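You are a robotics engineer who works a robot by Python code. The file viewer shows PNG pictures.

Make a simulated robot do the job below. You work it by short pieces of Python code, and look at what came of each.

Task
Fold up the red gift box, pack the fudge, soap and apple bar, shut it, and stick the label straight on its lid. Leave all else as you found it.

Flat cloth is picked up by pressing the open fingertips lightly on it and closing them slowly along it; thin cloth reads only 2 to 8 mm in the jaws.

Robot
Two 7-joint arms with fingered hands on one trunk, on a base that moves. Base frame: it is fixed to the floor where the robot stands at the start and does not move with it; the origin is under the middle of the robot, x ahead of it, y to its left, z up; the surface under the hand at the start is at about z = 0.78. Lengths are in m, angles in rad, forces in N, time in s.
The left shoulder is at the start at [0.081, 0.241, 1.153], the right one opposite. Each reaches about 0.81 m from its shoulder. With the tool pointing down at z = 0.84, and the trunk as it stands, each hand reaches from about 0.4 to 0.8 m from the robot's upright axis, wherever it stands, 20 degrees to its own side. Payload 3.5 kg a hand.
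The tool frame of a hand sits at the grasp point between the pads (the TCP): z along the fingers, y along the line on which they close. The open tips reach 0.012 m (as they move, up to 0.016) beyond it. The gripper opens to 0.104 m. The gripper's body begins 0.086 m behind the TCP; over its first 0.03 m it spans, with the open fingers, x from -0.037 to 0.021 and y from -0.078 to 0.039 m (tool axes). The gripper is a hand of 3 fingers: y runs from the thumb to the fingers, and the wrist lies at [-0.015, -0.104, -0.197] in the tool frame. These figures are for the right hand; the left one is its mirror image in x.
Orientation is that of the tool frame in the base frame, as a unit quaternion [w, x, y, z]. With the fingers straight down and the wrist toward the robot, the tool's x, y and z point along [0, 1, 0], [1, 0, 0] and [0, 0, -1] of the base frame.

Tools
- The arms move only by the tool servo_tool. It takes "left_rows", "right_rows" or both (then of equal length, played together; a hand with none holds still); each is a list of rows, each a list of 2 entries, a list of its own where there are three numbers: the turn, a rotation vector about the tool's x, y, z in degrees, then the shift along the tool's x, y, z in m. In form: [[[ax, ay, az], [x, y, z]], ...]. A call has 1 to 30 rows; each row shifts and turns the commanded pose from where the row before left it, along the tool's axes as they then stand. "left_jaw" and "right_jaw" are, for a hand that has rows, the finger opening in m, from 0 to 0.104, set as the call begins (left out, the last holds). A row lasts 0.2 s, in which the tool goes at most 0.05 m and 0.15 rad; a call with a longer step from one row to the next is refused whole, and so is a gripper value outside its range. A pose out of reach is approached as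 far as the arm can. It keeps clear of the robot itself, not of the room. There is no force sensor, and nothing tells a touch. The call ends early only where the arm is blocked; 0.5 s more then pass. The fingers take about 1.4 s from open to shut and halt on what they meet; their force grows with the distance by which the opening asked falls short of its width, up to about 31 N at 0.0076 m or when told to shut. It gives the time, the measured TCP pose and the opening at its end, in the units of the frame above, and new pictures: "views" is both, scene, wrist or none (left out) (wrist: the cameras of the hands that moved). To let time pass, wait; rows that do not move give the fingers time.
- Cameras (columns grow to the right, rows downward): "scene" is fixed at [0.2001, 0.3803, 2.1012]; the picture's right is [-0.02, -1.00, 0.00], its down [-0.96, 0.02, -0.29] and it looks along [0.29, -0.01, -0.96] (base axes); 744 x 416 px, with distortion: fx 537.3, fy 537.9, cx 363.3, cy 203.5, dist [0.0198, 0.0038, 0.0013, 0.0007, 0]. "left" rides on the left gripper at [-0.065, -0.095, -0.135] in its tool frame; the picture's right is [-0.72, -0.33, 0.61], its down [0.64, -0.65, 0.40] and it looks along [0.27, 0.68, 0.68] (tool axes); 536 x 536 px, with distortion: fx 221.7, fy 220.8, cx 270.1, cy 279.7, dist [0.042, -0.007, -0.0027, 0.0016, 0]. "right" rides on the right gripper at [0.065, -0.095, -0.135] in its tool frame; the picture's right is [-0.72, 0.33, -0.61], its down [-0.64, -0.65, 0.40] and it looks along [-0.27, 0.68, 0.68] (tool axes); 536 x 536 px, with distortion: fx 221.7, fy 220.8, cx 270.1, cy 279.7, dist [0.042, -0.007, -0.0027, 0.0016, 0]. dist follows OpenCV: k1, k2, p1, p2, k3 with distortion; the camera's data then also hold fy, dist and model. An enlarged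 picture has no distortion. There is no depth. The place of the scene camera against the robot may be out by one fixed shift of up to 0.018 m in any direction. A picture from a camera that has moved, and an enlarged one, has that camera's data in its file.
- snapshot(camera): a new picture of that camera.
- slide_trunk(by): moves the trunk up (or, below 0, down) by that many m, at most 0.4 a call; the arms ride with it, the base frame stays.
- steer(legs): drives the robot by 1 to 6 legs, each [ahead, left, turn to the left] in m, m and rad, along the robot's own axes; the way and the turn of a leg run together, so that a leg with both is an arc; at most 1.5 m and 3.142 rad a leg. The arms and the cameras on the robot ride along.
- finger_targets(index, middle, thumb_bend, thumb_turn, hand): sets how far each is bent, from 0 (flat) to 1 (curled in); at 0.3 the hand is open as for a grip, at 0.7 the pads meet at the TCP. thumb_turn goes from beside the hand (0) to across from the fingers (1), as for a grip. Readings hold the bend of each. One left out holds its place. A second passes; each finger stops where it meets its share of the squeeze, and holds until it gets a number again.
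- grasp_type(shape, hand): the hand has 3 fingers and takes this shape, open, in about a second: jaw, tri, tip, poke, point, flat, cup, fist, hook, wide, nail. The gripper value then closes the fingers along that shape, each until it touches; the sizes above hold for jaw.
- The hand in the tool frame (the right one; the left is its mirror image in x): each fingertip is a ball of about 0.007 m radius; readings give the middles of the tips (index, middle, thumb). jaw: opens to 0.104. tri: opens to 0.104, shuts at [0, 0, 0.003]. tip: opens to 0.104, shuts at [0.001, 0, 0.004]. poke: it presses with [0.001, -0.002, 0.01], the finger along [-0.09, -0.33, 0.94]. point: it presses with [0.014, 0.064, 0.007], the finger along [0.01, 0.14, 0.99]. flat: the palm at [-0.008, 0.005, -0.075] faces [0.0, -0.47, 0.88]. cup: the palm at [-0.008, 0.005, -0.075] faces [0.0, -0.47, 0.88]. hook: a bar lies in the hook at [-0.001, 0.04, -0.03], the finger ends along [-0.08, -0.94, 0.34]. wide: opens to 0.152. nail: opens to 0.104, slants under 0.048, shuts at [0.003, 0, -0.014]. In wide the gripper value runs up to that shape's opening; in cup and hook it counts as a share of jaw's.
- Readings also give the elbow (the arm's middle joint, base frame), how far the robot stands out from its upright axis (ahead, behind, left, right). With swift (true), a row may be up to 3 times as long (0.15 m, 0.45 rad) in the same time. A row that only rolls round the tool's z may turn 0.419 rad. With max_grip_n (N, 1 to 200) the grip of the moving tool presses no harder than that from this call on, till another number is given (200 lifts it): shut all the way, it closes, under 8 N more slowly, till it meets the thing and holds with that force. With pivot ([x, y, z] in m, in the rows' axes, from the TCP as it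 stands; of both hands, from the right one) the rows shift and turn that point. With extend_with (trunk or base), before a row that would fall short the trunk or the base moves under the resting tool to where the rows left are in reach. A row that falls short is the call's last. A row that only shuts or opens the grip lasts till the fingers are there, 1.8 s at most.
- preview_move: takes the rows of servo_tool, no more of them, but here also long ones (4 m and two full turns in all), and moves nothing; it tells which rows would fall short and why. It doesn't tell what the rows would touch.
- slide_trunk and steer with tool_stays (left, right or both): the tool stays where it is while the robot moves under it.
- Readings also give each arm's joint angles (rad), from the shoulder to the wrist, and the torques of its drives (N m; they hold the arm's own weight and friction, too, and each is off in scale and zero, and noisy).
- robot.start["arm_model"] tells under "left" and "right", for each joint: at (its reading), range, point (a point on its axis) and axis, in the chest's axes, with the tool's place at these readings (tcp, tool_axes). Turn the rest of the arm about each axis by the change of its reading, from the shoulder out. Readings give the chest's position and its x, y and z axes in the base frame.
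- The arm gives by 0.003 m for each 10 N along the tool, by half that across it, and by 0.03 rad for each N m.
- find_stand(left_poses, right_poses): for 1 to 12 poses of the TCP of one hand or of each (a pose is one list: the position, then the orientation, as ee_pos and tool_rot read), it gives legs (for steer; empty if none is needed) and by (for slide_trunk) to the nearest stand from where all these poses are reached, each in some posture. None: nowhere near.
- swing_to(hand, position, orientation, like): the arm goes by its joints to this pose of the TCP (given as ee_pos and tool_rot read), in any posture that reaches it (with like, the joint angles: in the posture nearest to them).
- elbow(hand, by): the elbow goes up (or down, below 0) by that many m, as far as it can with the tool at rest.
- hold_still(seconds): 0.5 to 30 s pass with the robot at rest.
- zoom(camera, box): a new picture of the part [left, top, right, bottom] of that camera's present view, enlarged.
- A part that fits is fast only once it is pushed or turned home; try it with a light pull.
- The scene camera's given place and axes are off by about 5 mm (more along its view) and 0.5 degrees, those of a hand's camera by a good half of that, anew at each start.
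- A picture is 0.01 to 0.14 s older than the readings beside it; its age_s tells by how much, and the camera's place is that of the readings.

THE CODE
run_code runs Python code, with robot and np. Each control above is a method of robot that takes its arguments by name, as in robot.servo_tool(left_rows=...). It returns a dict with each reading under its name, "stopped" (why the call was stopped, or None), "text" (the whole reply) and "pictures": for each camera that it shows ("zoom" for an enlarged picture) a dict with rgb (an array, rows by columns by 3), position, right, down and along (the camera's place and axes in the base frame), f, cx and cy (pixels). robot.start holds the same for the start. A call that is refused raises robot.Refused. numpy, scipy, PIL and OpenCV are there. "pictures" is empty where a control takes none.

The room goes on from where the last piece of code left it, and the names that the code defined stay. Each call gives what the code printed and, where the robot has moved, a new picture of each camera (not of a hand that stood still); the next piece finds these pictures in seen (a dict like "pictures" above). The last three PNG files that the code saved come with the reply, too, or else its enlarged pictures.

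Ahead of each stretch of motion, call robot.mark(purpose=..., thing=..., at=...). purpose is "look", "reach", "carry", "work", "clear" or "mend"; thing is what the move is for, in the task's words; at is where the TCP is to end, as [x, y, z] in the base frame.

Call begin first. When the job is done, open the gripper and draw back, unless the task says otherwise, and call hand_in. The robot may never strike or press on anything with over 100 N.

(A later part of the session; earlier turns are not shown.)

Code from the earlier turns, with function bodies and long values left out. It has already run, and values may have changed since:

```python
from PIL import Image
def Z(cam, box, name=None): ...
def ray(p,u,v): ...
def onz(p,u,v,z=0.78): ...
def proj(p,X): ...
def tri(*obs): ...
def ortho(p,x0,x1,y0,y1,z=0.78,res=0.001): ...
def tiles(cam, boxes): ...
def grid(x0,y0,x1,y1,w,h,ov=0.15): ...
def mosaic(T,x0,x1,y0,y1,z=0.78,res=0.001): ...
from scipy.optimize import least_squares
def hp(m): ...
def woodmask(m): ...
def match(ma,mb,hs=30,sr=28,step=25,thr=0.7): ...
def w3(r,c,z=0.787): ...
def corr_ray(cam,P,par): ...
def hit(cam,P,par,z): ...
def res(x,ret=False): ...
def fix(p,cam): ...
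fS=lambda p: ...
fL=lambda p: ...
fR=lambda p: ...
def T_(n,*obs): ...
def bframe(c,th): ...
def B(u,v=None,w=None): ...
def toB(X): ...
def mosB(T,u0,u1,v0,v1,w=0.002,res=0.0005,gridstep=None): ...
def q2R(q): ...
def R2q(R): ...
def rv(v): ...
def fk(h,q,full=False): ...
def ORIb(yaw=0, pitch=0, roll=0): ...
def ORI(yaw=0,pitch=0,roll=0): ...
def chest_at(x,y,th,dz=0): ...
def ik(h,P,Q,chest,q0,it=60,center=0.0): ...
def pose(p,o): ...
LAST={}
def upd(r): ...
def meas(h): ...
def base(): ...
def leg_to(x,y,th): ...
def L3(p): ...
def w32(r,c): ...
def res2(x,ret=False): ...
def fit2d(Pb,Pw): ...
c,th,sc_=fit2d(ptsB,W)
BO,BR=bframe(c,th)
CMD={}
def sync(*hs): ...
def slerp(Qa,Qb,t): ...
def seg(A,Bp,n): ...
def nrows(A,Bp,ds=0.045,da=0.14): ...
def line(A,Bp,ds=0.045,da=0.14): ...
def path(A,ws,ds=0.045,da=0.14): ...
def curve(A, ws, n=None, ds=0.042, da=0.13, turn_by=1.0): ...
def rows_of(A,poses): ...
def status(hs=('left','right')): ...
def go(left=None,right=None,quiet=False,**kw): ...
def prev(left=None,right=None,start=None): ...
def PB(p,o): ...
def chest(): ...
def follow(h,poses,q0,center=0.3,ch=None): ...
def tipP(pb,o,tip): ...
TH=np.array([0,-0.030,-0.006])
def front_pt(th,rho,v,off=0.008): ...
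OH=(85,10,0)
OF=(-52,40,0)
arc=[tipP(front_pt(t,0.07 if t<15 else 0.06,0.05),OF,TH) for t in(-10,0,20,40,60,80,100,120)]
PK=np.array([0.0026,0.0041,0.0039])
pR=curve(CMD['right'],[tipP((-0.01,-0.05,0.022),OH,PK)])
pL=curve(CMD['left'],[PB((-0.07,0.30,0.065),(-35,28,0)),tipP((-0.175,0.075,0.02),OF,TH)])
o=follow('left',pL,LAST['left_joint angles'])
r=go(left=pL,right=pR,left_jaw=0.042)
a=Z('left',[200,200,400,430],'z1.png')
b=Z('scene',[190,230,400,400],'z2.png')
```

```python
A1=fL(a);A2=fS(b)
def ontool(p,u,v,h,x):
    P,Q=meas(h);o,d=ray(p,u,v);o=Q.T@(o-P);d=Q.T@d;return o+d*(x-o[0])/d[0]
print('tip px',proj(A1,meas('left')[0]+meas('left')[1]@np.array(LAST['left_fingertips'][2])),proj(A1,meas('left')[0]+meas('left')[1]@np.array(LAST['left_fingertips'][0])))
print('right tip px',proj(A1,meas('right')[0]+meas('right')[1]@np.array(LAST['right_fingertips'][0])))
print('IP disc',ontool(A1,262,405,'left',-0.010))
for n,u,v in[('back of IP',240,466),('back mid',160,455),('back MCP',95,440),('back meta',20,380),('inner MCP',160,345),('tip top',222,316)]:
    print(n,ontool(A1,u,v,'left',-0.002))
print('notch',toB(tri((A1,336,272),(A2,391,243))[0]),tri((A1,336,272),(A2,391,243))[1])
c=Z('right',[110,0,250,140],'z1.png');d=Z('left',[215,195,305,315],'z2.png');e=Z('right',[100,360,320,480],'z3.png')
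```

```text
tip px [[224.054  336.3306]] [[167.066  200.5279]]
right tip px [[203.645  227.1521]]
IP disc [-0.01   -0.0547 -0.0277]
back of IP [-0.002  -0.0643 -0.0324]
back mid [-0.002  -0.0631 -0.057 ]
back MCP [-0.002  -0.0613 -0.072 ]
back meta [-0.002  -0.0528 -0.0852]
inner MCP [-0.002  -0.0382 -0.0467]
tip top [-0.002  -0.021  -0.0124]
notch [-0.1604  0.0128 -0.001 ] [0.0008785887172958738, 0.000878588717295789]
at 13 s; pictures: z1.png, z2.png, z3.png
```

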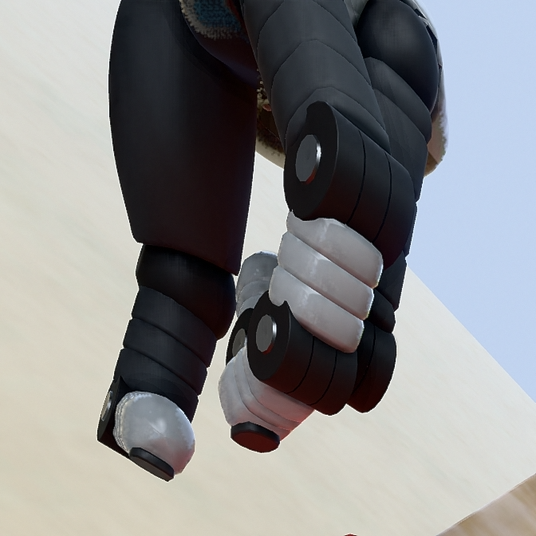

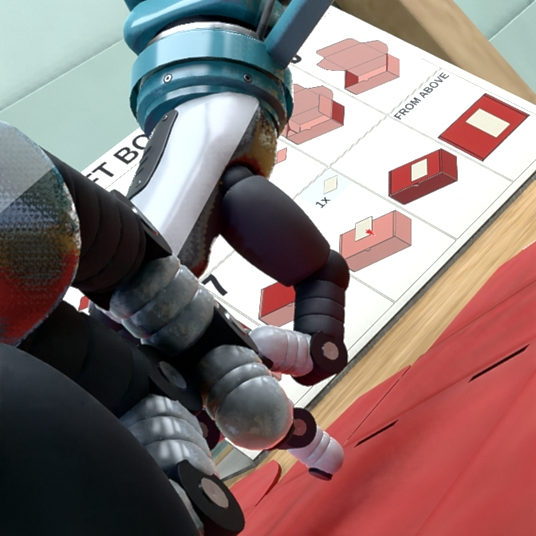

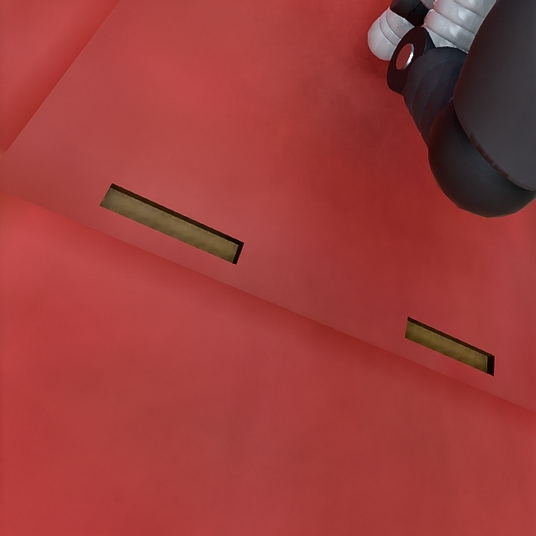

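```python
TH=np.array([-0.0016,-0.0284,-0.0154])
robot.mark(purpose='reach',thing='red gift box: its base and front wall',at=L3(tipP((-0.155,0.055,-0.012),OF,TH)[0]))
pR=[tipP((-0.01,-0.05,h),OH,PK) for h in(0.015,0.010,0.007,0.005)]
pL=[tipP(p,OF,TH) for p in[(-0.177,0.073,0.008),(-0.175,0.069,-0.009),(-0.166,0.062,-0.013),(-0.155,0.055,-0.012)]]
r=go(left=pL,right=pR)
print(r['right_fingertips'],r['left_fingertips'])
def tipB(h,i):
    P,Q=meas(h);return toB(P+Q@np.array(LAST[h+'_fingertips'][i]))
print(tipB('right',0),tipB('left',2))
a=Z('left',[200,220,400,430],'z1.png')
```

```text
left B [-0.134   0.0303 -0.0055] err [ 0.0003 -0.0008  0.    ] rot 0.3 grip 0.0419 nail q [-0.469, 0.213, -0.293, 2.204, 1.197, -0.572, -1.281] tq [-1.9, -0.28, -0.08, 5.28, 0.57, 0.13, 0.02]
right B [-0.0075 -0.0536  0.0128] err [0.0003 0.0013 0.0047] rot 0.3 grip 0.0 poke q [1.943, 0.459, -2.532, 1.847, -2.379, -0.173, -2.498] tq [9.85, -1.09, 2.2, 0.1, -0.06, 0.17, -0.04]
[[0.0014, -0.0006, 0.0033], [-0.009, -0.0044, -0.0465], [0.0058, -0.0027, -0.0413]] [[-0.001, 0.0285, -0.0141], [0.0088, -0.0037, -0.0468], [-0.0016, -0.0284, -0.0154]]
[-0.0089 -0.0535  0.0095] [-0.1548  0.0541 -0.012 ]
at 14 s; pictures: scene, right, left, z1.png
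```

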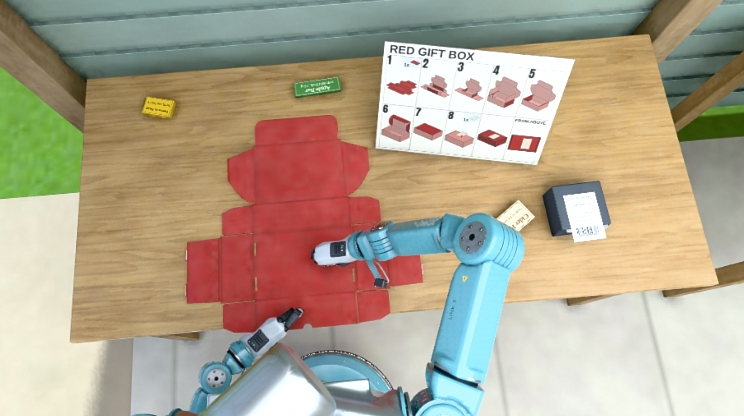

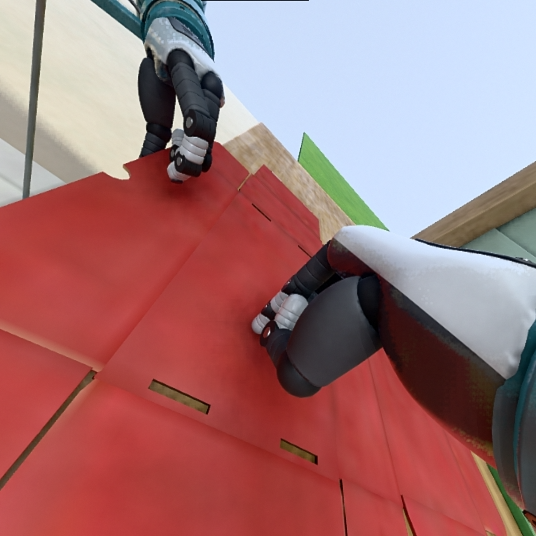

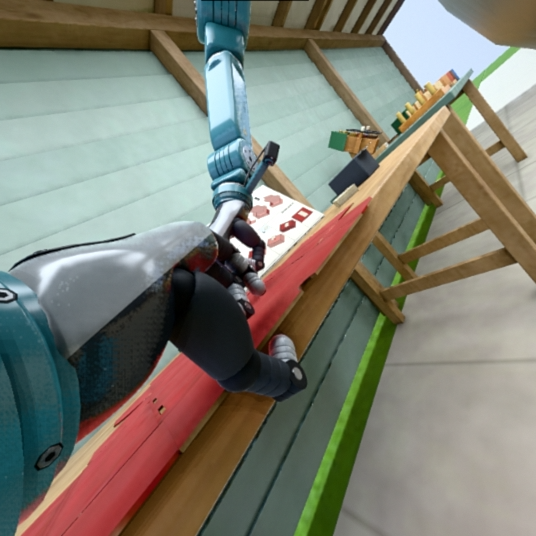

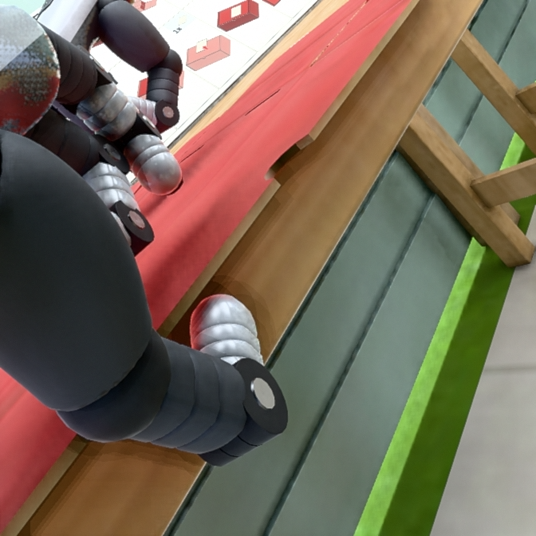

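```python
def front_pt(th,rho,v,off=0.008):
    t=np.radians(th);return np.array([-0.0825-rho*np.cos(t)-off*np.sin(t),v,0.001+rho*np.sin(t)-off*np.cos(t)])
pL=[tipP(front_pt(t,rho,0.055),OF,TH) for t,rho in[(4,0.071),(14,0.068),(26,0.063),(40,0.060),(55,0.060),(70,0.060),(85,0.060),(96,0.060),(104,0.060)]]
robot.mark(purpose='work',thing='red gift box: fold the front wall up',at=L3(pL[-1][0]))
r=go(left=pL)
status(('right',));print(tipB('left',2))
a=Z('scene',[190,200,420,350],'z1.png')
```

```text
left B [-0.0545  0.031   0.0693] err [ 0.0005 -0.0001  0.0017] rot 0.3 grip 0.0428 nail q [-0.157, 0.223, -0.295, 2.311, 0.871, -0.771, -0.719] tq [3.32, -1.15, 0.47, 5.56, 0.52, 1.25, -0.03]
right B [-0.0088 -0.053   0.0103] err [-0.0009  0.0019  0.0022] rot 0.3 grip 0.0 poke q [1.943, 0.459, -2.532, 1.847, -2.379, -0.171, -2.499] tq [10.7, -0.99, 2.69, 0.47, -0.04, -0.25, -0.01]
[-0.076   0.0537  0.0628]
at 17 s; pictures: scene, left, z1.png
```

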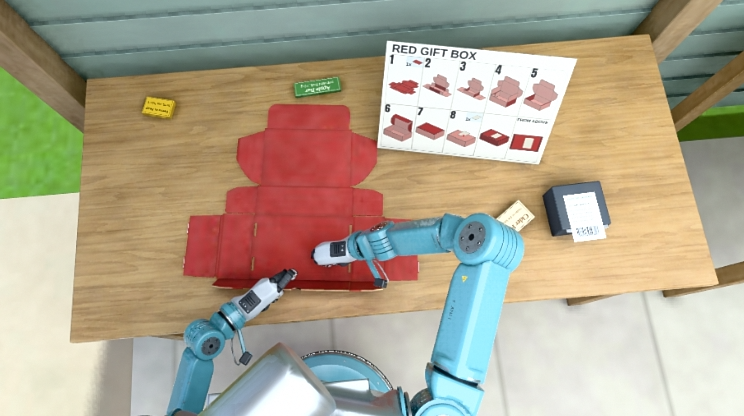

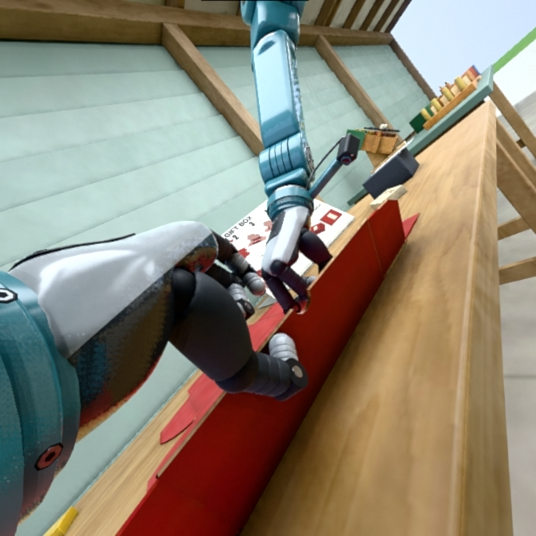

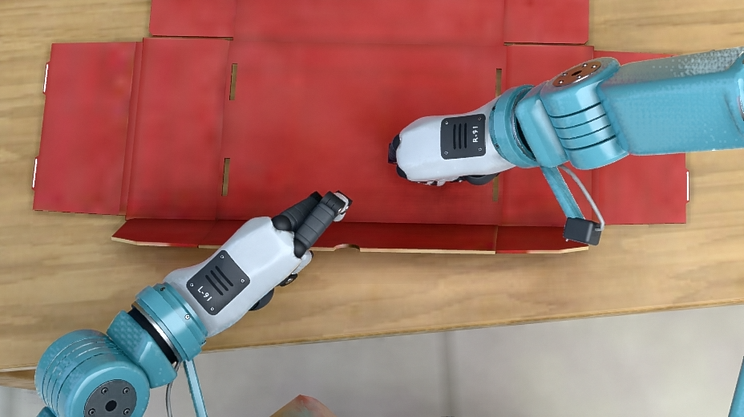

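```python
print(LAST['right_fingertips'],LAST['right_bend'],tipB('right',0),LAST['left_fingertips'])
A1=fS(a)
b=fS(Z('scene',[330,110,430,180],'z1.png'))
c=fR(Z('right',[0,0,536,536],'z2.png'))
TS3=[fS(p) for p in tiles('scene',grid(170,90,440,310,186,104))]
m=mosB(TS3,-0.2,0.45,-0.33,0.33,res=0.0006);Image.fromarray(m).save('z3.png');print(m.shape)
```

```text
[[0.0039, -0.0075, -0.0006], [-0.009, -0.0044, -0.0465], [0.0058, -0.0027, -0.0413]] [0.74, 0.93, 1.0, 1.0] [-0.0133 -0.0601  0.0096] [[-0.001, 0.0285, -0.0141], [0.0088, -0.0037, -0.0468], [-0.0028, -0.0281, -0.0151]]
(1084, 1101, 3)
at 17 s; pictures: z1.png, z2.png, z3.png
```

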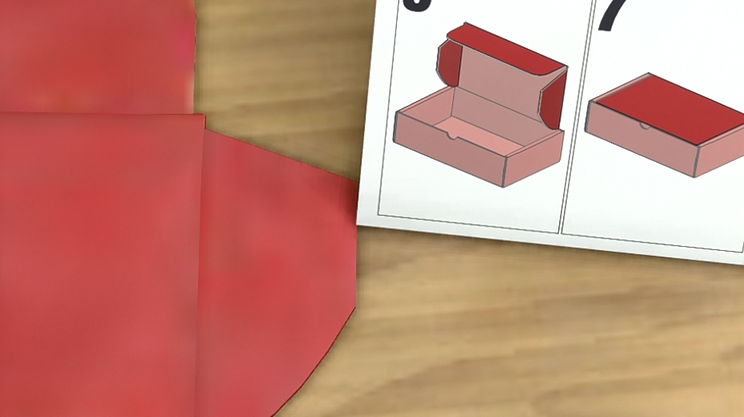

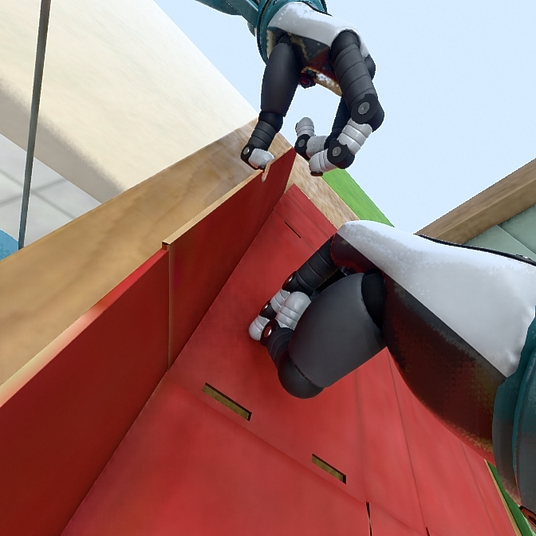

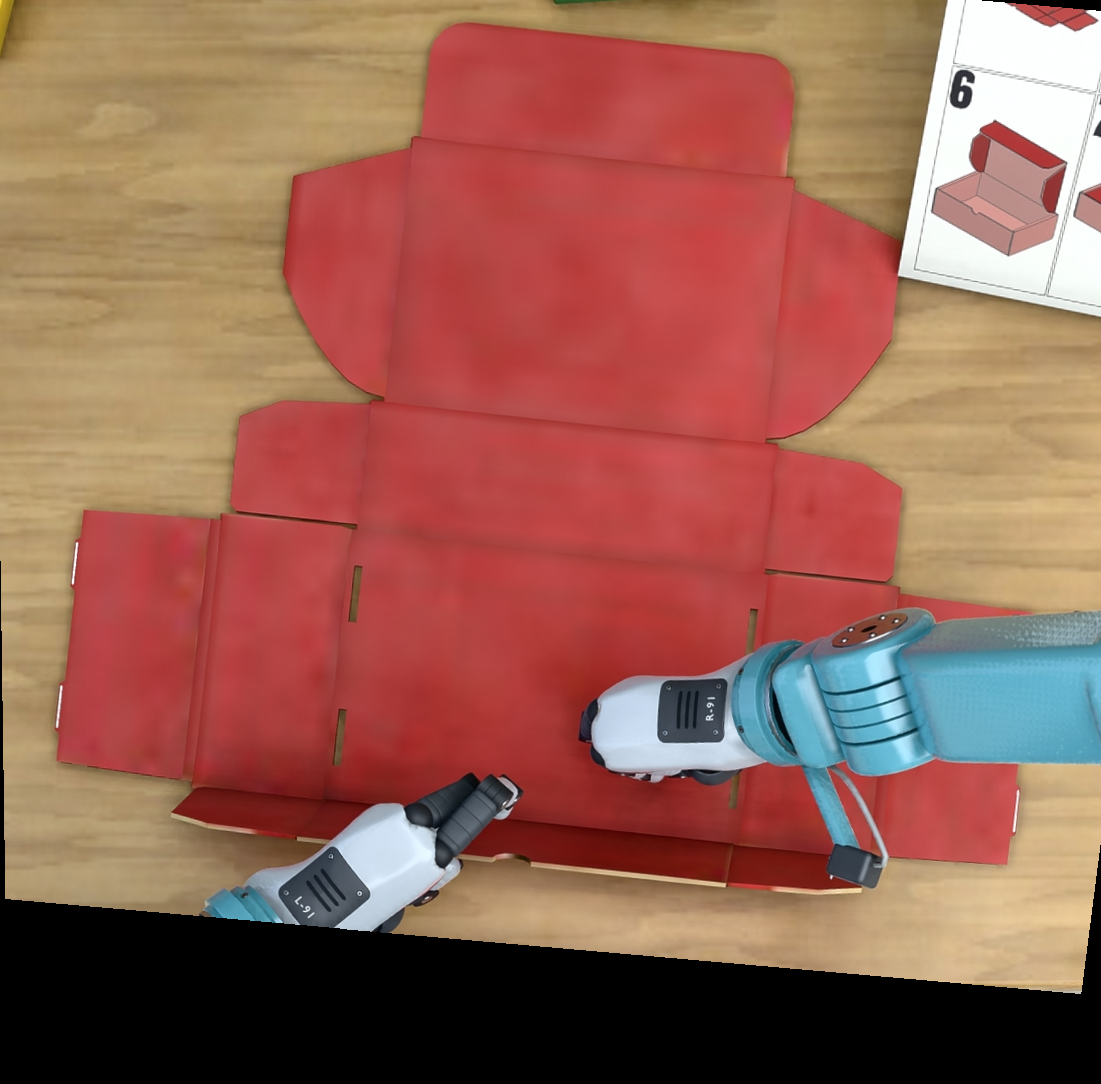

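```python
def fitbox(m_pts,b_pts,u1,v1,res):
    W=np.array([B(u1-r*res,v1-c*res,0.002) for c,r in m_pts]);c,th,k=fit2d(np.array(b_pts,float),W);return c,th,k
K=1.007
SL=[[0.043*K,0.119*K,0],[-0.043*K,0.119*K,0],[0.043*K,-0.1187*K,0],[-0.043*K,-0.1187*K,0]]
c1,th1,k=fitbox([(356,593),(340,738),(412,138),(794,179),(85,511),(59,761),(1007,864)],[SL[0],SL[1],[0.3165*K,0.114*K,0],[0.3165*K,-0.114*K,0],[0.075*K,0.285*K,0],[-0.0755*K,0.285*K,0],[-0.0755*K,-0.2845*K,0]],0.45,0.33,0.0006)
print(toB(c1),np.degrees(th1),k)
HOME=(BO.copy(),BR.copy(),th)
pL=line(CMD['left'],tipP((-0.125,0.06,0.062),OF,TH),ds=0.02)
pR=line(CMD['right'],PB((0.03,-0.05,0.04),(84,0,0)),ds=0.02)
robot.mark(purpose='mend',thing='red gift box: new hold on the base after it slid',at=L3(pR[-1][0]))
r=go(left=pL,right=pR)
r=upd(robot.grasp_type(shape='jaw',hand='right'));print(r['right_fingertips'])
a=fS(Z('scene',[190,200,420,350],'z1.png'))
b=fR(Z('right',[0,100,400,500],'z2.png'))
```

```text
[0.0379 0.002  0.    ] -2.67809960887785 0.9992512470390508
left B [-0.1057  0.0363  0.0688] err [-0.0014  0.0002  0.0003] rot 0.1 grip 0.0427 nail q [-0.34, 0.274, -0.295, 2.417, 0.892, -0.703, -0.791] tq [0.1, 0.31, 0.43, 5.03, 0.45, 0.45, 0.12]
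right B [ 0.0202 -0.0491  0.0315] err [-0.0098  0.0009 -0.0085] rot 3.0 grip 0.0 poke q [2.044, 0.332, -2.557, 1.772, -2.882, -0.18, -1.836] tq [13.94, -0.02, 4.42, -0.18, 0.23, -0.21, -0.01]
[[0.0049, 0.0561, 0.0042], [-0.0106, 0.0511, 0.005], [-0.0002, -0.0556, 0.0024]]
at 19 s; pictures: scene, right, left, z1.png, z2.png
```

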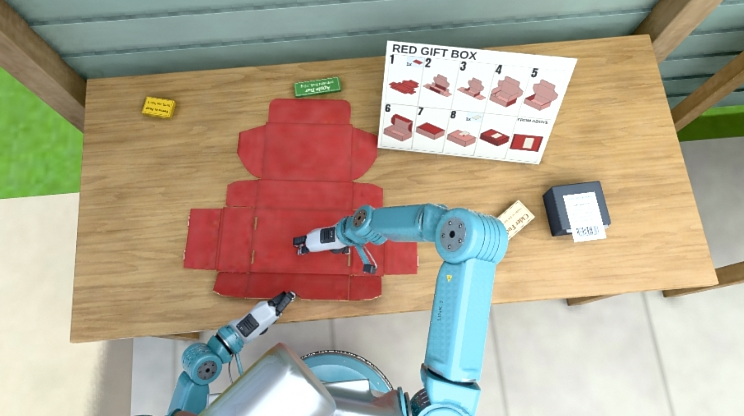

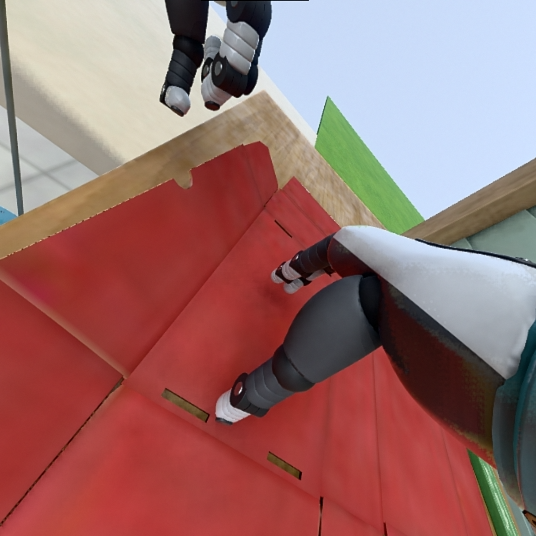

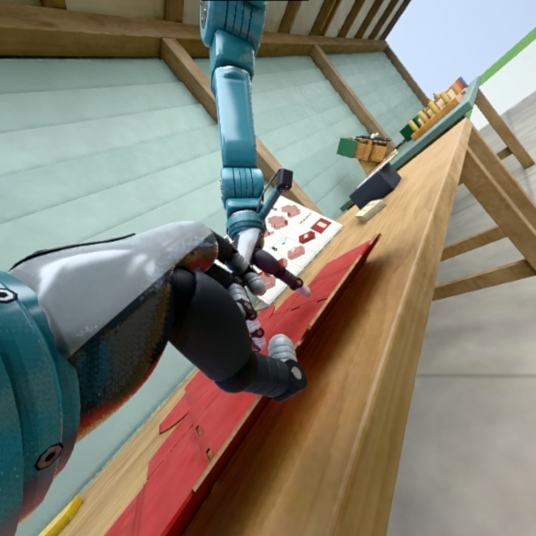

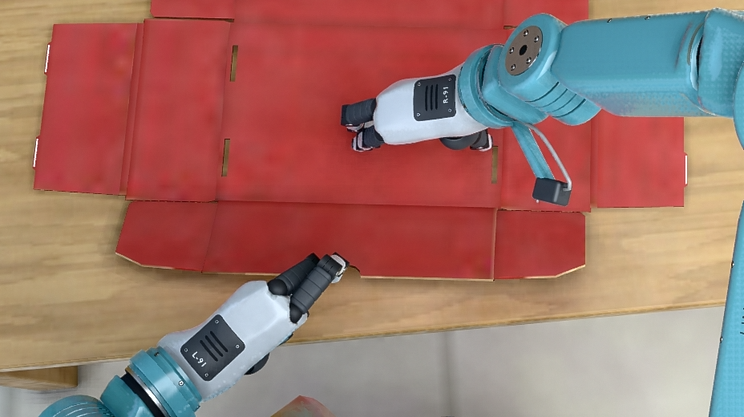

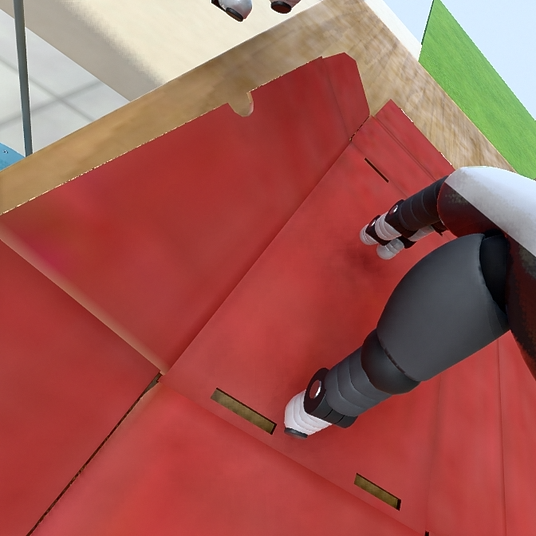

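```python
from PIL import ImageDraw
print(LAST['text'][:1500])
# flat pattern (u,v), left half mirrored with s
HU,HV,HW=0.0825,0.1255,0.077
def panels():
    P={}
    P['base']=(None,None,[(-HU,-HV),(-HU,HV),(HU,HV),(HU,-HV)])
    P['front']=('base',((-HU,0),(0,1)),[(-HU,-0.123),(-HU,0.123),(-0.1595,0.123),(-0.1595,-0.123)])
    P['back']=('base',((HU,0),(0,-1)),[(HU,-0.123),(HU,0.123),(0.159,0.123),(0.159,-0.123)])
    P['lid']=('back',((0.159,0),(0,-1)),[(0.159,-0.115),(0.159,0.115),(0.3187,0.115),(0.3187,-0.115)])
    P['tuck']=('lid',((0.3187,0),(0,-1)),[(0.3187,-0.11),(0.3187,0.11),(0.372,0.11),(0.386,0.103),(0.3907,0.09),(0.3907,-0.09),(0.386,-0.103),(0.372,-0.11)])
    for n,s in(('L',1),('R',-1)):
        P['fe'+n]=('front',((0,s*0.123),(s,0)),[(-0.0845,s*0.123),(-0.0845,s*0.2),(-0.142,s*0.2),(-0.154,s*0.176),(-0.1575,s*0.123)])
        P['be'+n]=('back',((0,s*0.123),(s,0)),[(0.0845,s*0.123),(0.0845,s*0.2),(0.1415,s*0.2),(0.1535,s*0.176),(0.157,s*0.123)])
        P['side'+n]=('base',((0,s*HV),(s,0)),[(-HU,s*HV),(HU,s*HV),(HU,s*0.2043),(-HU,s*0.2043)])
        P['strip'+n]=('side'+n,((0,s*0.2043),(s,0)),[(-0.079,s*0.2043),(0.079,s*0.2043),(0.079,s*0.2103),(-0.079,s*0.2103)])
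        P['in'+n]=('strip'+n,((0,s*0.2103),(s,0)),[(-0.079,s*0.2103),(0.079,s*0.2103),(0.0757,s*0.2868),(0.058,s*0.2868),(0.056,s*0.29),(0.029,s*0.29),(0.027,s*0.2868),(-0.027,s*0.2868),(-0.029,s*0.29),(-0.056,s*0.29),(-0.058,s*0.2868),(-0.0757,s*0.2868)])
        P['dust'+n]=('lid',((0,s*0.115),(s,0)),[(0.163,s*0.115),(0.165,s*0.128),(0.178,s*0.149),(0.229,s*0.1837),(0.288,s*0.1837),(0.312,s*0.115)])
    return P
PN=panels()
ANG={k:0.0 for k in PN}
def ptf(name,ang):
    par,hg,_=PN[name]
    if par is None: return np.eye(3),np.zeros(3)
    R,t=ptf(par,ang);p=np.array([hg[0][0],hg[0][1],0.001]);Ri=rv(np.array([hg[1][0],hg[1][1],0.])*np.radians(ang[name]))
    return R@Ri,R@(p-Ri@p)+t
def pp(name,u,v,w=0.001,ang=None,**kw):
    a=dict(ang or ANG);a.update(kw);R,t=ptf(name,a);return R@np.array([u,v,w])+t
def overlay(p,name,ang=None,frame=None,sc=1.5,extra=()):
    ang=ang or ANG;O,Rr=frame or(BO,BR)
    im=Image.fromarray(p['rgb']);im=im.resize((int(im.width*sc),int(im.height*sc)),Image.LANCZOS);d=ImageDraw.Draw(im)
    for k,(_,_,poly) in PN.items():
        R,t=ptf(k,ang);X=np.array([R@np.array([u,v,0.001])+t for u,v in poly+poly[:1]])
        for i in range(len(X)-1):
            Y=O+np.linspace(X[i],X[i+1],8)@Rr.T
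            c=(Y-p['position']);dz=c@p['along'];ok=dz>0.45*np.linalg.norm(c,axis=1)
            if ok.sum()<2: continue
            uv=(proj(p,Y[ok])+0.5)*sc-0.5;d.line([tuple(x) for x in uv],fill=(0,255,255),width=1)
    for X in extra:
        u,v=(proj(p,X)[0]+0.5)*sc-0.5;d.ellipse([u-3,v-3,u+3,v+3],outline=(255,255,0))
    im.save(name)
def fitmodel(obs,free,pose=True,apply=True):
    # obs: (picture,px,py,panel,u,v[,w])
    global BO,BR
    th0=np.arctan2(BR[1,0],BR[0,0])
    def f(x):
        a=dict(ANG);a.update({k:x[3+i] for i,k in enumerate(free)})
        O=BO+[x[0],x[1],0];R=rv([0,0,th0+x[2]]);r=[]
        for ob in obs:
            X=O+R@pp(*ob[3:],ang=a);o,d=ray(ob[0],ob[1],ob[2]);e=(X-o)-d*((X-o)@d);r+=list(e/0.001)
        return np.r_[r,x[:3]*(0.1 if pose else 1e6),[(x[3+i]-ANG[k])*0.002 for i,k in enumerate(free)]]
    s=least_squares(f,np.r_[0,0,0,[ANG[k] for k in free]],x_scale=[0.001,0.001,0.005]+[1]*len(free))
    print('shift',s.x[:2]@BR[:2,:2],'turn %.2f'%np.degrees(s.x[2]),{k:round(float(s.x[3+i]),1) for i,k in enumerate(free)},'res mm',np.linalg.norm(s.fun[:3*len(obs)].reshape(-1,3),axis=1).round(1))
    if apply:
        BO=BO+[s.x[0],s.x[1],0];BR=rv([0,0,th0+s.x[2]]);ANG.update({k:float(s.x[3+i]) for i,k in enumerate(free)})
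    print('BO',BO,'heading %.2f'%np.degrees(np.arctan2(BR[1,0],BR[0,0])))
ANG['front']=25
fitmodel([(a,234,63,'base',*SL[0][:2]),(a,226,157,'base',*SL[1][:2]),(a,494,164,'base',*SL[3][:2]),(a,53,24,'inL',0.0757,0.2868),(a,34,189,'inL',-0.0757,0.2868),(a,684,206,'inR',-0.0757,-0.2868),
 (a,492,280,'front',-0.1595,-0.123),(a,203,272,'front',-0.1595,0.123),(b,323,57,'front',-0.1595,0.123),(b,244,410,'base',*SL[3][:2])],['front'])
overlay(a,'z1.png');overlay(b,'z2.png')
```

```text
t: 19.0
left_ee_pos: [0.3309, 0.546, 0.85]
left_tool_rot: [0.321, 0.879, 0.332, 0.121]
left_grip_width: 0.0427
left_shape: nail
left_bend: [0.63, 0.93, 0.42, 1.0]
left_fingertips: [[-0.001, 0.0285, -0.0141], [0.0088, -0.0037, -0.0468], [-0.001, -0.029, -0.0147]]
left_joint angles: [-0.34, 0.274, -0.295, 2.417, 0.892, -0.705, -0.789]
left_joint torques: [-0.13, 0.27, 0.16, 4.98, 0.45, 0.55, 0.06]
left_elbow: [-0.0531, 0.8042, 0.8852]
right_ee_pos: [0.4614, 0.4683, 0.8129]
right_tool_rot: [-0.001, 0.02, 0.999, 0.026]
right_grip_width: 0.0959
right_shape: jaw
right_bend: [0.32, 0.36, 0.33, 0.98]
right_fingertips: [[0.0049, 0.0561, 0.0042], [-0.0106, 0.0511, 0.005], [-0.0002, -0.0556, 0.0024]]
right_joint angles: [2.046, 0.332, -2.557, 1.773, -2.88, -0.178, -1.838]
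right_joint torques: [13.39, 0.38, 4.33, -0.41, 0.14, -0.31, 0.02]
right_elbow: [0.3924, 0.1956, 1.22]
trunk travel left (down, up): [-0.25, 0.504]
robot x, y, heading: [0.006, 0.496, 0.062]
stands out: [0.507, 0.24, 0.377, 0.394]
chest position: [0.0667, 0.4965, 1.1578]
chest axes: [[0.9835, 0.0642, -0.1693], [-0.0651, 0.9979, 0.0], [0.1689, 0.011, 0.9856]]
shift [0.0536 0.0026] turn -6.51 {'front': 32.2} res mm [0.7 0.6 0.6 0.6 0.8 1.  2.5 2.3 3.6 3.6]
BO [0.492  0.5219 0.781 ] heading -3.06
at 19 s; pictures: z1.png, z2.png
```

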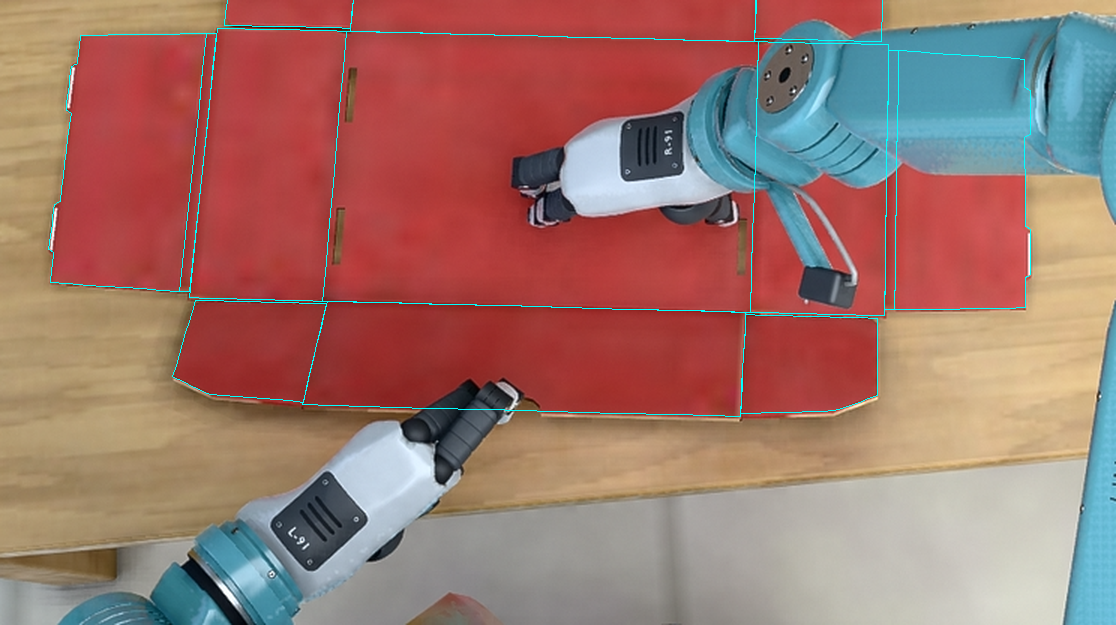

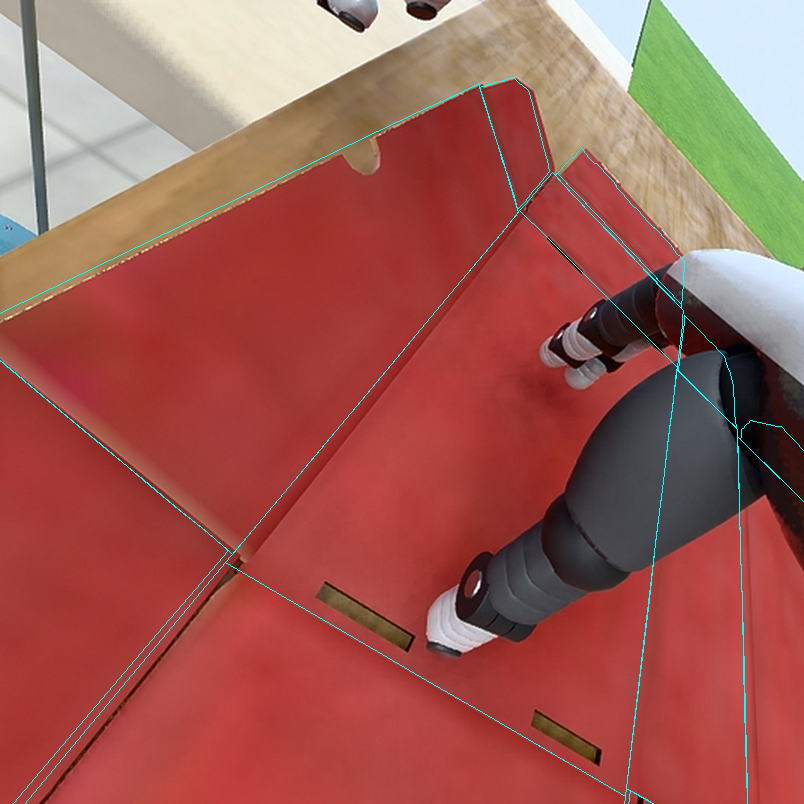

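```python
ANG['front']=31
sync('right')
qR=LAST['right_joint angles']
def PH(p,o,fr=None):
    O,R=(fr or HOME)[:2];return (O+R@np.array(p,float),R@ORIb(*o))
for yaw in(30,45,60,75,90,105):
    for pitch in (0,):
        for u in(0.06,0.01):
            P,Q=PH((u,-0.045,0.012),(yaw,pitch,0))
            q,e,mg,pts=ik('right',P,Q,chest(),qR,center=0.3)
            q2,e2,mg2,pts2=ik('right',P,Q,chest(),[1.0,0.6,1.0*-1,1.7,-1.0,-1.0,1.0],center=0.3)
            print(yaw,pitch,u,'%.3f %.2f'%(e,mg),q.round(2),'| %.3f %.2f'%(e2,mg2),q2.round(2))
print(LAST['left_joint angles'])
```

```text
30 0 0.06 0.000 0.33 [ 1.42  0.55 -1.75  1.88 -2.53  0.98 -2.02] | 0.000 0.63 [ 0.93  0.5  -1.15  1.88  0.5  -1.22  0.69]
30 0 0.01 0.000 0.21 [ 1.36  0.59 -1.74  2.06 -2.65  1.11 -1.92] | 0.000 0.45 [ 0.84  0.54 -1.15  2.06  0.4  -1.32  0.76]
45 0 0.06 0.000 0.51 [ 1.48  0.58 -1.8   1.83 -2.35  0.76 -2.35] | 0.000 0.68 [ 0.97  0.54 -1.15  1.83  0.72 -1.08  0.37]
45 0 0.01 0.000 0.36 [ 1.38  0.64 -1.73  2.02 -2.5   0.9  -2.26] | 0.000 0.49 [ 0.89  0.59 -1.16  2.02  0.61 -1.15  0.48]
60 0 0.06 0.000 0.26 [ 1.64  0.55 -1.99  1.74 -2.02  0.5  -2.74] | 0.000 0.77 [ 1.    0.55 -1.14  1.74  0.97 -1.02 -0.02]
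60 0 0.01 0.000 0.43 [ 1.53  0.64 -1.88  1.95 -2.26  0.65 -2.57] | 0.000 0.57 [ 0.93  0.62 -1.16  1.95  0.86 -1.05  0.13]
75 0 0.06 0.054 0.00 [ 2.03  0.19 -2.57  1.63 -2.49 -0.16 -2.02] | 0.000 0.89 [ 1.04  0.52 -1.12  1.63  1.22 -1.04 -0.41]
75 0 0.01 0.000 0.07 [ 1.98  0.35 -2.5   1.85 -2.17  0.08 -2.45] | 0.000 0.66 [ 0.98  0.6  -1.16  1.85  1.12 -1.03 -0.25]
90 0 0.06 0.044 0.00 [ 1.99  0.18 -2.57  1.49 -2.86 -0.4  -1.84] | 0.000 0.86 [ 1.07  0.46 -1.11  1.49  1.41 -1.14 -0.78]
90 0 0.01 0.055 0.00 [ 2.05  0.21 -2.57  1.74 -2.65 -0.23 -2.08] | 0.000 0.78 [ 1.02  0.56 -1.15  1.73  1.34 -1.1  -0.62]
105 0 0.06 0.078 0.00 [ 1.97  0.11 -2.57  1.34 -2.86 -0.65 -1.97] | 0.000 0.73 [ 1.12  0.39 -1.11  1.33  1.54 -1.28 -1.1 ]
105 0 0.01 0.061 0.00 [ 2.03  0.16 -2.57  1.61 -2.86 -0.46 -2.02] | 0.000 0.79 [ 1.07  0.5  -1.16  1.6   1.5  -1.22 -0.95]
[-0.34, 0.274, -0.295, 2.417, 0.892, -0.705, -0.789]
at 19 s; pictures: none, as the robot has not moved
```

```python
Pa,Qa=PB((0.0,-0.06,0.10),(80,10,0))
qa,e,mg,_=ik('right',Pa,Qa,chest(),qR);print(qa,e)
Pb,Qb=PB((0.0,-0.055,0.09),(90,0,0))
qb,e,mg,_=ik('right',Pb,Qb,chest(),[1.0,0.5,-1.13,1.7,1.3,-1.1,-0.6],center=0.3);print(qb,e,mg)
c,A=chest()
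for q0 in (np.array(qR),qa):
  for t in np.linspace(0,1,9):
    P,Q=fk('right',q0+(qb-q0)*t);P=c+A@P;Q=A@Q
    print(round(t,2),toB(P).round(3),'tips h',[round(toB(P+Q@np.array(k))[2],3) for k in([0,0.06,0.01],[0,-0.06,0.01],[0.075,-0.1,-0.135])])
```

```text
[ 2.1666  0.4946 -2.5032  1.8804 -2.8136 -0.1202 -1.7887] 1.9146429220318e-08
[ 1.2039  0.5786 -1.1286  1.737   1.4258 -1.1706 -0.4648] 2.036135190809149e-16 0.7762709188482708
0.0 [-0.026 -0.055  0.032] tips h [np.float64(0.025), np.float64(0.019), np.float64(0.162)]
0.12 [-0.075  0.037  0.098] tips h [np.float64(0.101), np.float64(0.079), np.float64(0.23)]
0.25 [-0.06   0.101  0.199] tips h [np.float64(0.195), np.float64(0.198), np.float64(0.302)]
0.38 [0.017 0.11  0.283] tips h [np.float64(0.262), np.float64(0.312), np.float64(0.332)]
0.5 [0.115 0.066 0.304] tips h [np.float64(0.267), np.float64(0.354), np.float64(0.303)]
0.62 [ 0.18  -0.     0.253] tips h [np.float64(0.21), np.float64(0.303), np.float64(0.238)]
0.75 [ 0.176 -0.051  0.162] tips h [np.float64(0.126), np.float64(0.195), np.float64(0.185)]
0.88 [ 0.104 -0.066  0.092] tips h [np.float64(0.069), np.float64(0.101), np.float64(0.179)]
1.0 [-0.    -0.055  0.09 ] tips h [np.float64(0.08), np.float64(0.08), np.float64(0.225)]
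0.0 [-0.   -0.06  0.1 ] tips h [np.float64(0.101), np.float64(0.08), np.float64(0.216)]
0.12 [-0.044  0.023  0.159] tips h [np.float64(0.166), np.float64(0.139), np.float64(0.284)]
0.25 [-0.032  0.076  0.251] tips h [np.float64(0.248), np.float64(0.252), np.float64(0.35)]
0.38 [0.035 0.08  0.327] tips h [np.float64(0.306), np.float64(0.357), np.float64(0.37)]
0.5 [0.125 0.039 0.341] tips h [np.float64(0.306), np.float64(0.391), np.float64(0.333)]
0.62 [ 0.187 -0.02   0.283] tips h [np.float64(0.242), np.float64(0.332), np.float64(0.261)]
0.75 [ 0.183 -0.063  0.184] tips h [np.float64(0.149), np.float64(0.215), np.float64(0.2)]
0.88 [ 0.109 -0.071  0.103] tips h [np.float64(0.08), np.float64(0.111), np.float64(0.187)]
1.0 [-0.    -0.055  0.09 ] tips h [np.float64(0.08), np.float64(0.08), np.float64(0.225)]
at 19 s; pictures: none, as the robot has not moved
```

```python
def tipH(pb,o,tip):
    P,Q=PH(pb,o);return (P-Q@np.array(tip),Q)
pR=line(CMD['right'],PB((-0.005,-0.065,0.11),(78,12,0)),ds=0.03)
pL=curve(CMD['left'],[tipH((-0.155,0.08,0.045),OF,TH),tipH((-0.160,0.085,0.024),OF,TH)])
r=robot.preview_move(right_rows=rows_of(CMD['right'],pR));print(r['text'])
r2=robot.preview_move(left_rows=rows_of(CMD['left'],pL));print(r2['text'])
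if 'every row is in reach' in r['text'] and 'every row is in reach' in r2['text']:
    robot.mark(purpose='mend',thing='red gift box: new hold on the base, wrist off its limit',at=L3(Pb))
    go(left=pL,right=pR,right_jaw=0.08)
    try:
        r=upd(robot.swing_to(hand='right',position=L3(Pb),orientation=R2q(Qb),like=[float(x) for x in qb]));print(r['stopped']);CMD['right']=(Pb,Qb);status();print(r['right_fingertips'])
    except robot.Refused as e: print('refused',e)
```

```text
every row is in reach
right fingertips at the last pose, as now bent (base frame): [[0.491, 0.511, 0.898], [0.508, 0.51, 0.899], [0.467, 0.4, 0.877]]
every row is in reach
left fingertips at the last pose, as now bent (base frame): [[0.303, 0.558, 0.841], [0.28, 0.599, 0.846], [0.274, 0.591, 0.805]]
left B [-0.1988  0.0357  0.0313] err [-0.0006 -0.0005  0.0008] rot 0.2 grip 0.0427 nail q [-0.475, 0.468, -0.311, 2.354, 1.141, -0.447, -1.019] tq [-1.52, 1.06, 0.81, 5.38, 0.28, 0.29, 0.11]
right B [-0.006  -0.0657  0.109 ] err [-0.001  -0.0007 -0.001 ] rot 0.2 grip 0.0789 jaw q [2.187, 0.559, -2.499, 1.95, -2.531, -0.08, -2.079] tq [12.84, -1.23, 4.72, -0.69, 0.0, -0.52, 0.07]
None
left B [-0.1986  0.0368  0.0318] err [-0.0004  0.0006  0.0013] rot 0.1 grip 0.0427 nail q [-0.476, 0.466, -0.307, 2.36, 1.136, -0.452, -1.014] tq [-1.27, 1.33, 0.73, 5.04, 0.38, 0.37, 0.07]
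right B [ 0.0008 -0.0553  0.0885] err [ 0.0008 -0.0003 -0.0015] rot 0.3 grip 0.08 jaw q [1.199, 0.579, -1.117, 1.742, 1.422, -1.175, -0.464] tq [12.24, 1.19, 5.9, 2.6, 0.38, 0.41, -0.04]
[[0.006, 0.0468, 0.0046], [-0.0113, 0.0468, 0.0038], [-0.0001, -0.0482, 0.0034]]
at 27 s; pictures: scene, right, left
```

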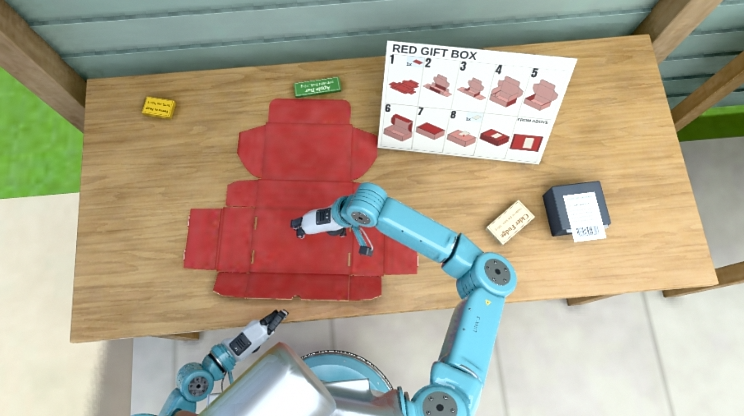

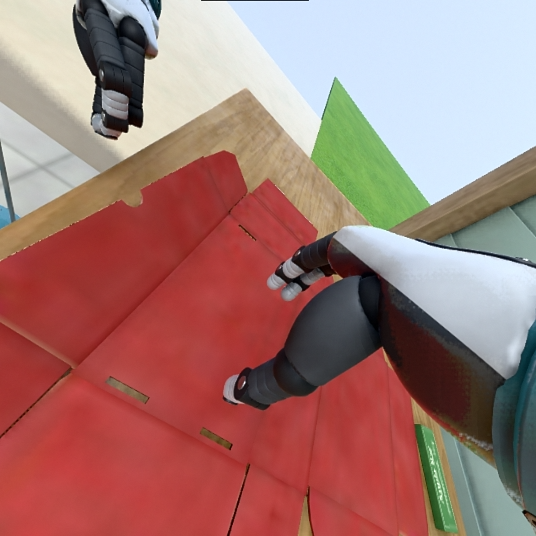

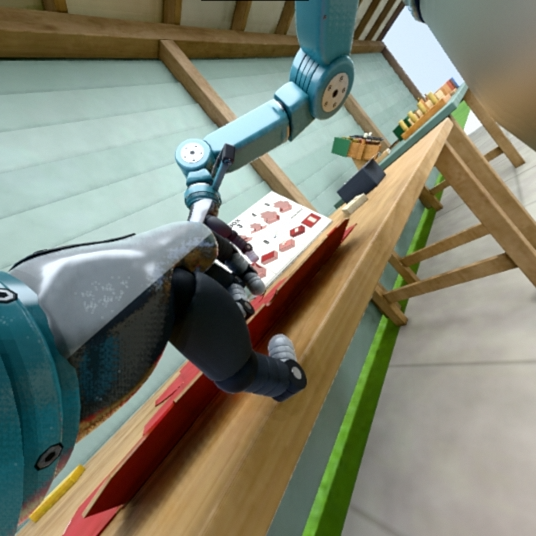

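```python
HP=np.array([0.02,-0.055])
TGT=(HOME[0]+HOME[1]@np.array([0.012,0.015,0]),HOME[1])
pR=[PB((0.008,-0.055,0.055),(90,0,0)),PB((0.017,-0.055,0.028),(90,0,0)),PB((0.02,-0.055,0.016),(90,0,0)),PB((0.02,-0.055,0.011),(90,0,0)),PB((0.02,-0.055,0.009),(90,0,0))]
end=PH((0.02,-0.055,0.009),(90,0,0),TGT)
robot.mark(purpose='mend',thing='red gift box: draw the blank back from the sheet',at=L3(end[0]))
r=go(right=pR);print(r['right_fingertips'],[tipB('right',i) for i in range(3)])
r=go(right=seg(CMD['right'],end,5));print(r['right_fingertips'])
a=fS(Z('scene',[170,190,420,350],'z1.png'))
BO,BR=TGT[0].copy(),TGT[1].copy()
overlay(a,'z1.png')
```

```text
right B [ 0.0213 -0.0535  0.013 ] err [0.0013 0.0015 0.004 ] rot 0.6 grip 0.0793 jaw q [1.094, 0.51, -1.145, 1.52, 1.398, -1.065, -0.67] tq [8.92, 1.93, 2.81, 1.58, -0.27, -0.14, -0.06]
[[0.006, 0.0468, 0.0046], [-0.0106, 0.046, 0.0029], [-0.0001, -0.0482, 0.0034]] [array([ 0.0152, -0.0067,  0.0089]), array([ 0.0318, -0.0074,  0.0106]), array([ 0.0215, -0.1017,  0.0091])]
right B [-0.014  -0.0429  0.0124] err [0.0026 0.0019 0.0034] rot 0.7 grip 0.0794 jaw q [1.072, 0.518, -1.166, 1.621, 1.393, -1.087, -0.684] tq [9.12, 0.34, 2.02, 2.32, 0.4, -0.55, -0.03]
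[[0.006, 0.0468, 0.0046], [-0.0112, 0.0485, 0.0044], [-0.0001, -0.0482, 0.0034]]
at 30 s; pictures: scene, right, z1.png
```

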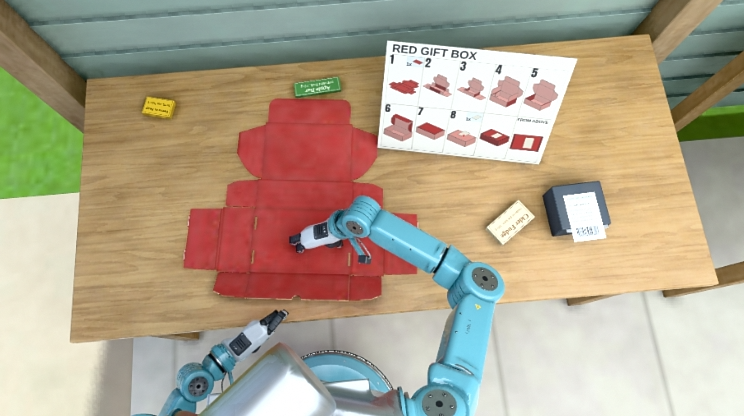

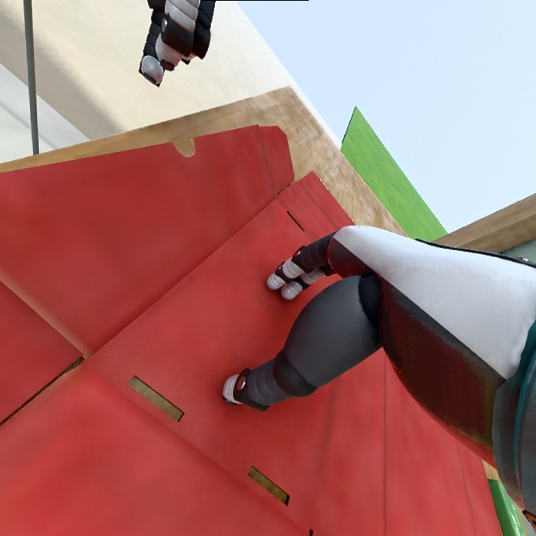

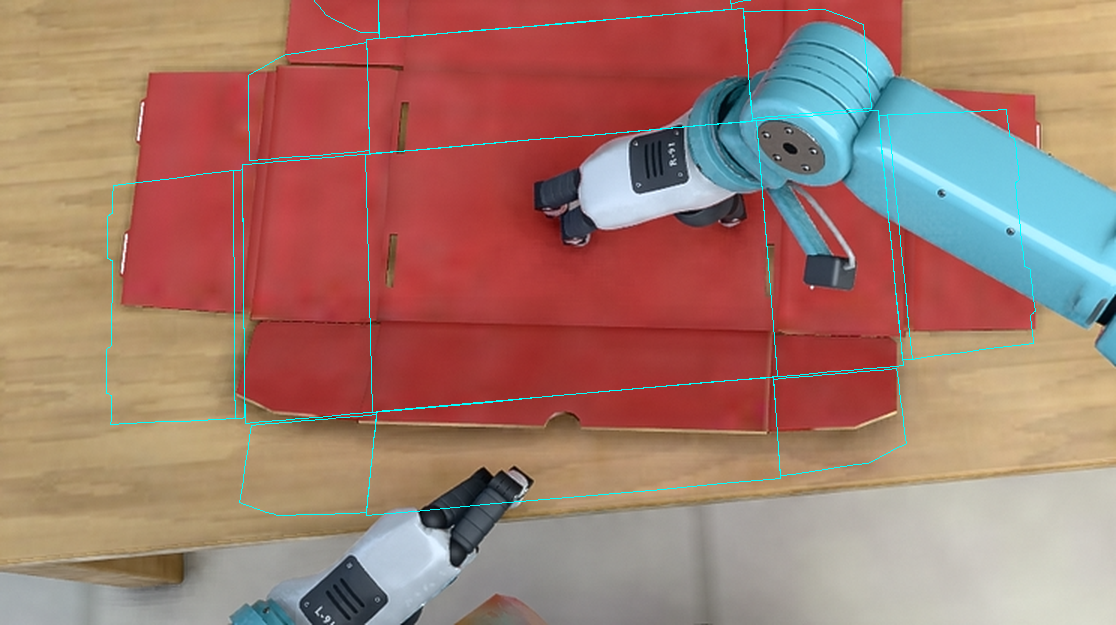

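```python
fitmodel([(a,269,84,'base',*SL[0][:2]),(a,261,173,'base',*SL[1][:2]),(a,514,181,'base',*SL[3][:2]),(a,100,49,'inL',0.0757,0.2868),(a,82,203,'inL',-0.0757,0.2868),(a,690,219,'inR',-0.0757,-0.2868),(a,690,64,'inR',0.0757,-0.2868)],[])
OF=(-50,37,0)
pR=[PB((-0.005,-0.046,0.018),(95,0,0)),PB((0.022,-0.05,0.018),(91,0,0)),PB((0.028,-0.05,0.011),(90,0,0)),PB((0.028,-0.05,0.006),(90,0,0)),PB((0.028,-0.05,0.003),(90,0,0))]
pL=seg(CMD['left'],tipP((-0.146,0.065,0.024),OF,TH),5)
arc=[tipP(front_pt(t,rho,0.065),OF,TH) for t,rho in[(38,0.063),(50,0.063),(62,0.063),(74,0.063),(86,0.063),(98,0.063),(109,0.063),(118,0.063),(124,0.063)]]
r=robot.preview_move(left_rows=rows_of(CMD['left'],pL+arc));print(r['text'])
robot.mark(purpose='reach',thing='red gift box: its base and front wall',at=L3(pL[-1][0]))
r=go(left=pL,right=pR);print(r['right_fingertips'],tipB('left',2))
```

```text
shift [ 0.041  -0.0131] turn -6.57 {} res mm [1.1 0.6 0.7 0.7 0.7 0.5 0.4]
BO [0.4914 0.5211 0.781 ] heading -3.13
every row is in reach
left fingertips at the last pose, as now bent (base frame): [[0.469, 0.552, 0.872], [0.449, 0.594, 0.879], [0.441, 0.589, 0.839]]
left B [-0.1255  0.0393  0.0303] err [-0.0012 -0.0023  0.0015] rot 0.0 grip 0.0427 nail q [-0.14, 0.408, -0.304, 2.208, 1.1, -0.693, -0.841] tq [2.43, 1.4, 1.23, 4.93, 0.47, 0.49, 0.09]
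right B [ 0.0279 -0.0491  0.0124] err [-0.0001  0.0009  0.0094] rot 1.2 grip 0.0806 jaw q [1.093, 0.483, -1.129, 1.478, 1.403, -1.066, -0.702] tq [6.2, 1.75, 0.7, 0.24, -1.07, -0.09, -0.09]
[[0.006, 0.0468, 0.0046], [-0.0101, 0.0461, 0.0038], [-0.0013, -0.0521, 0.0021]] [-0.1468  0.0632  0.0246]
at 33 s; pictures: scene, right, left
```

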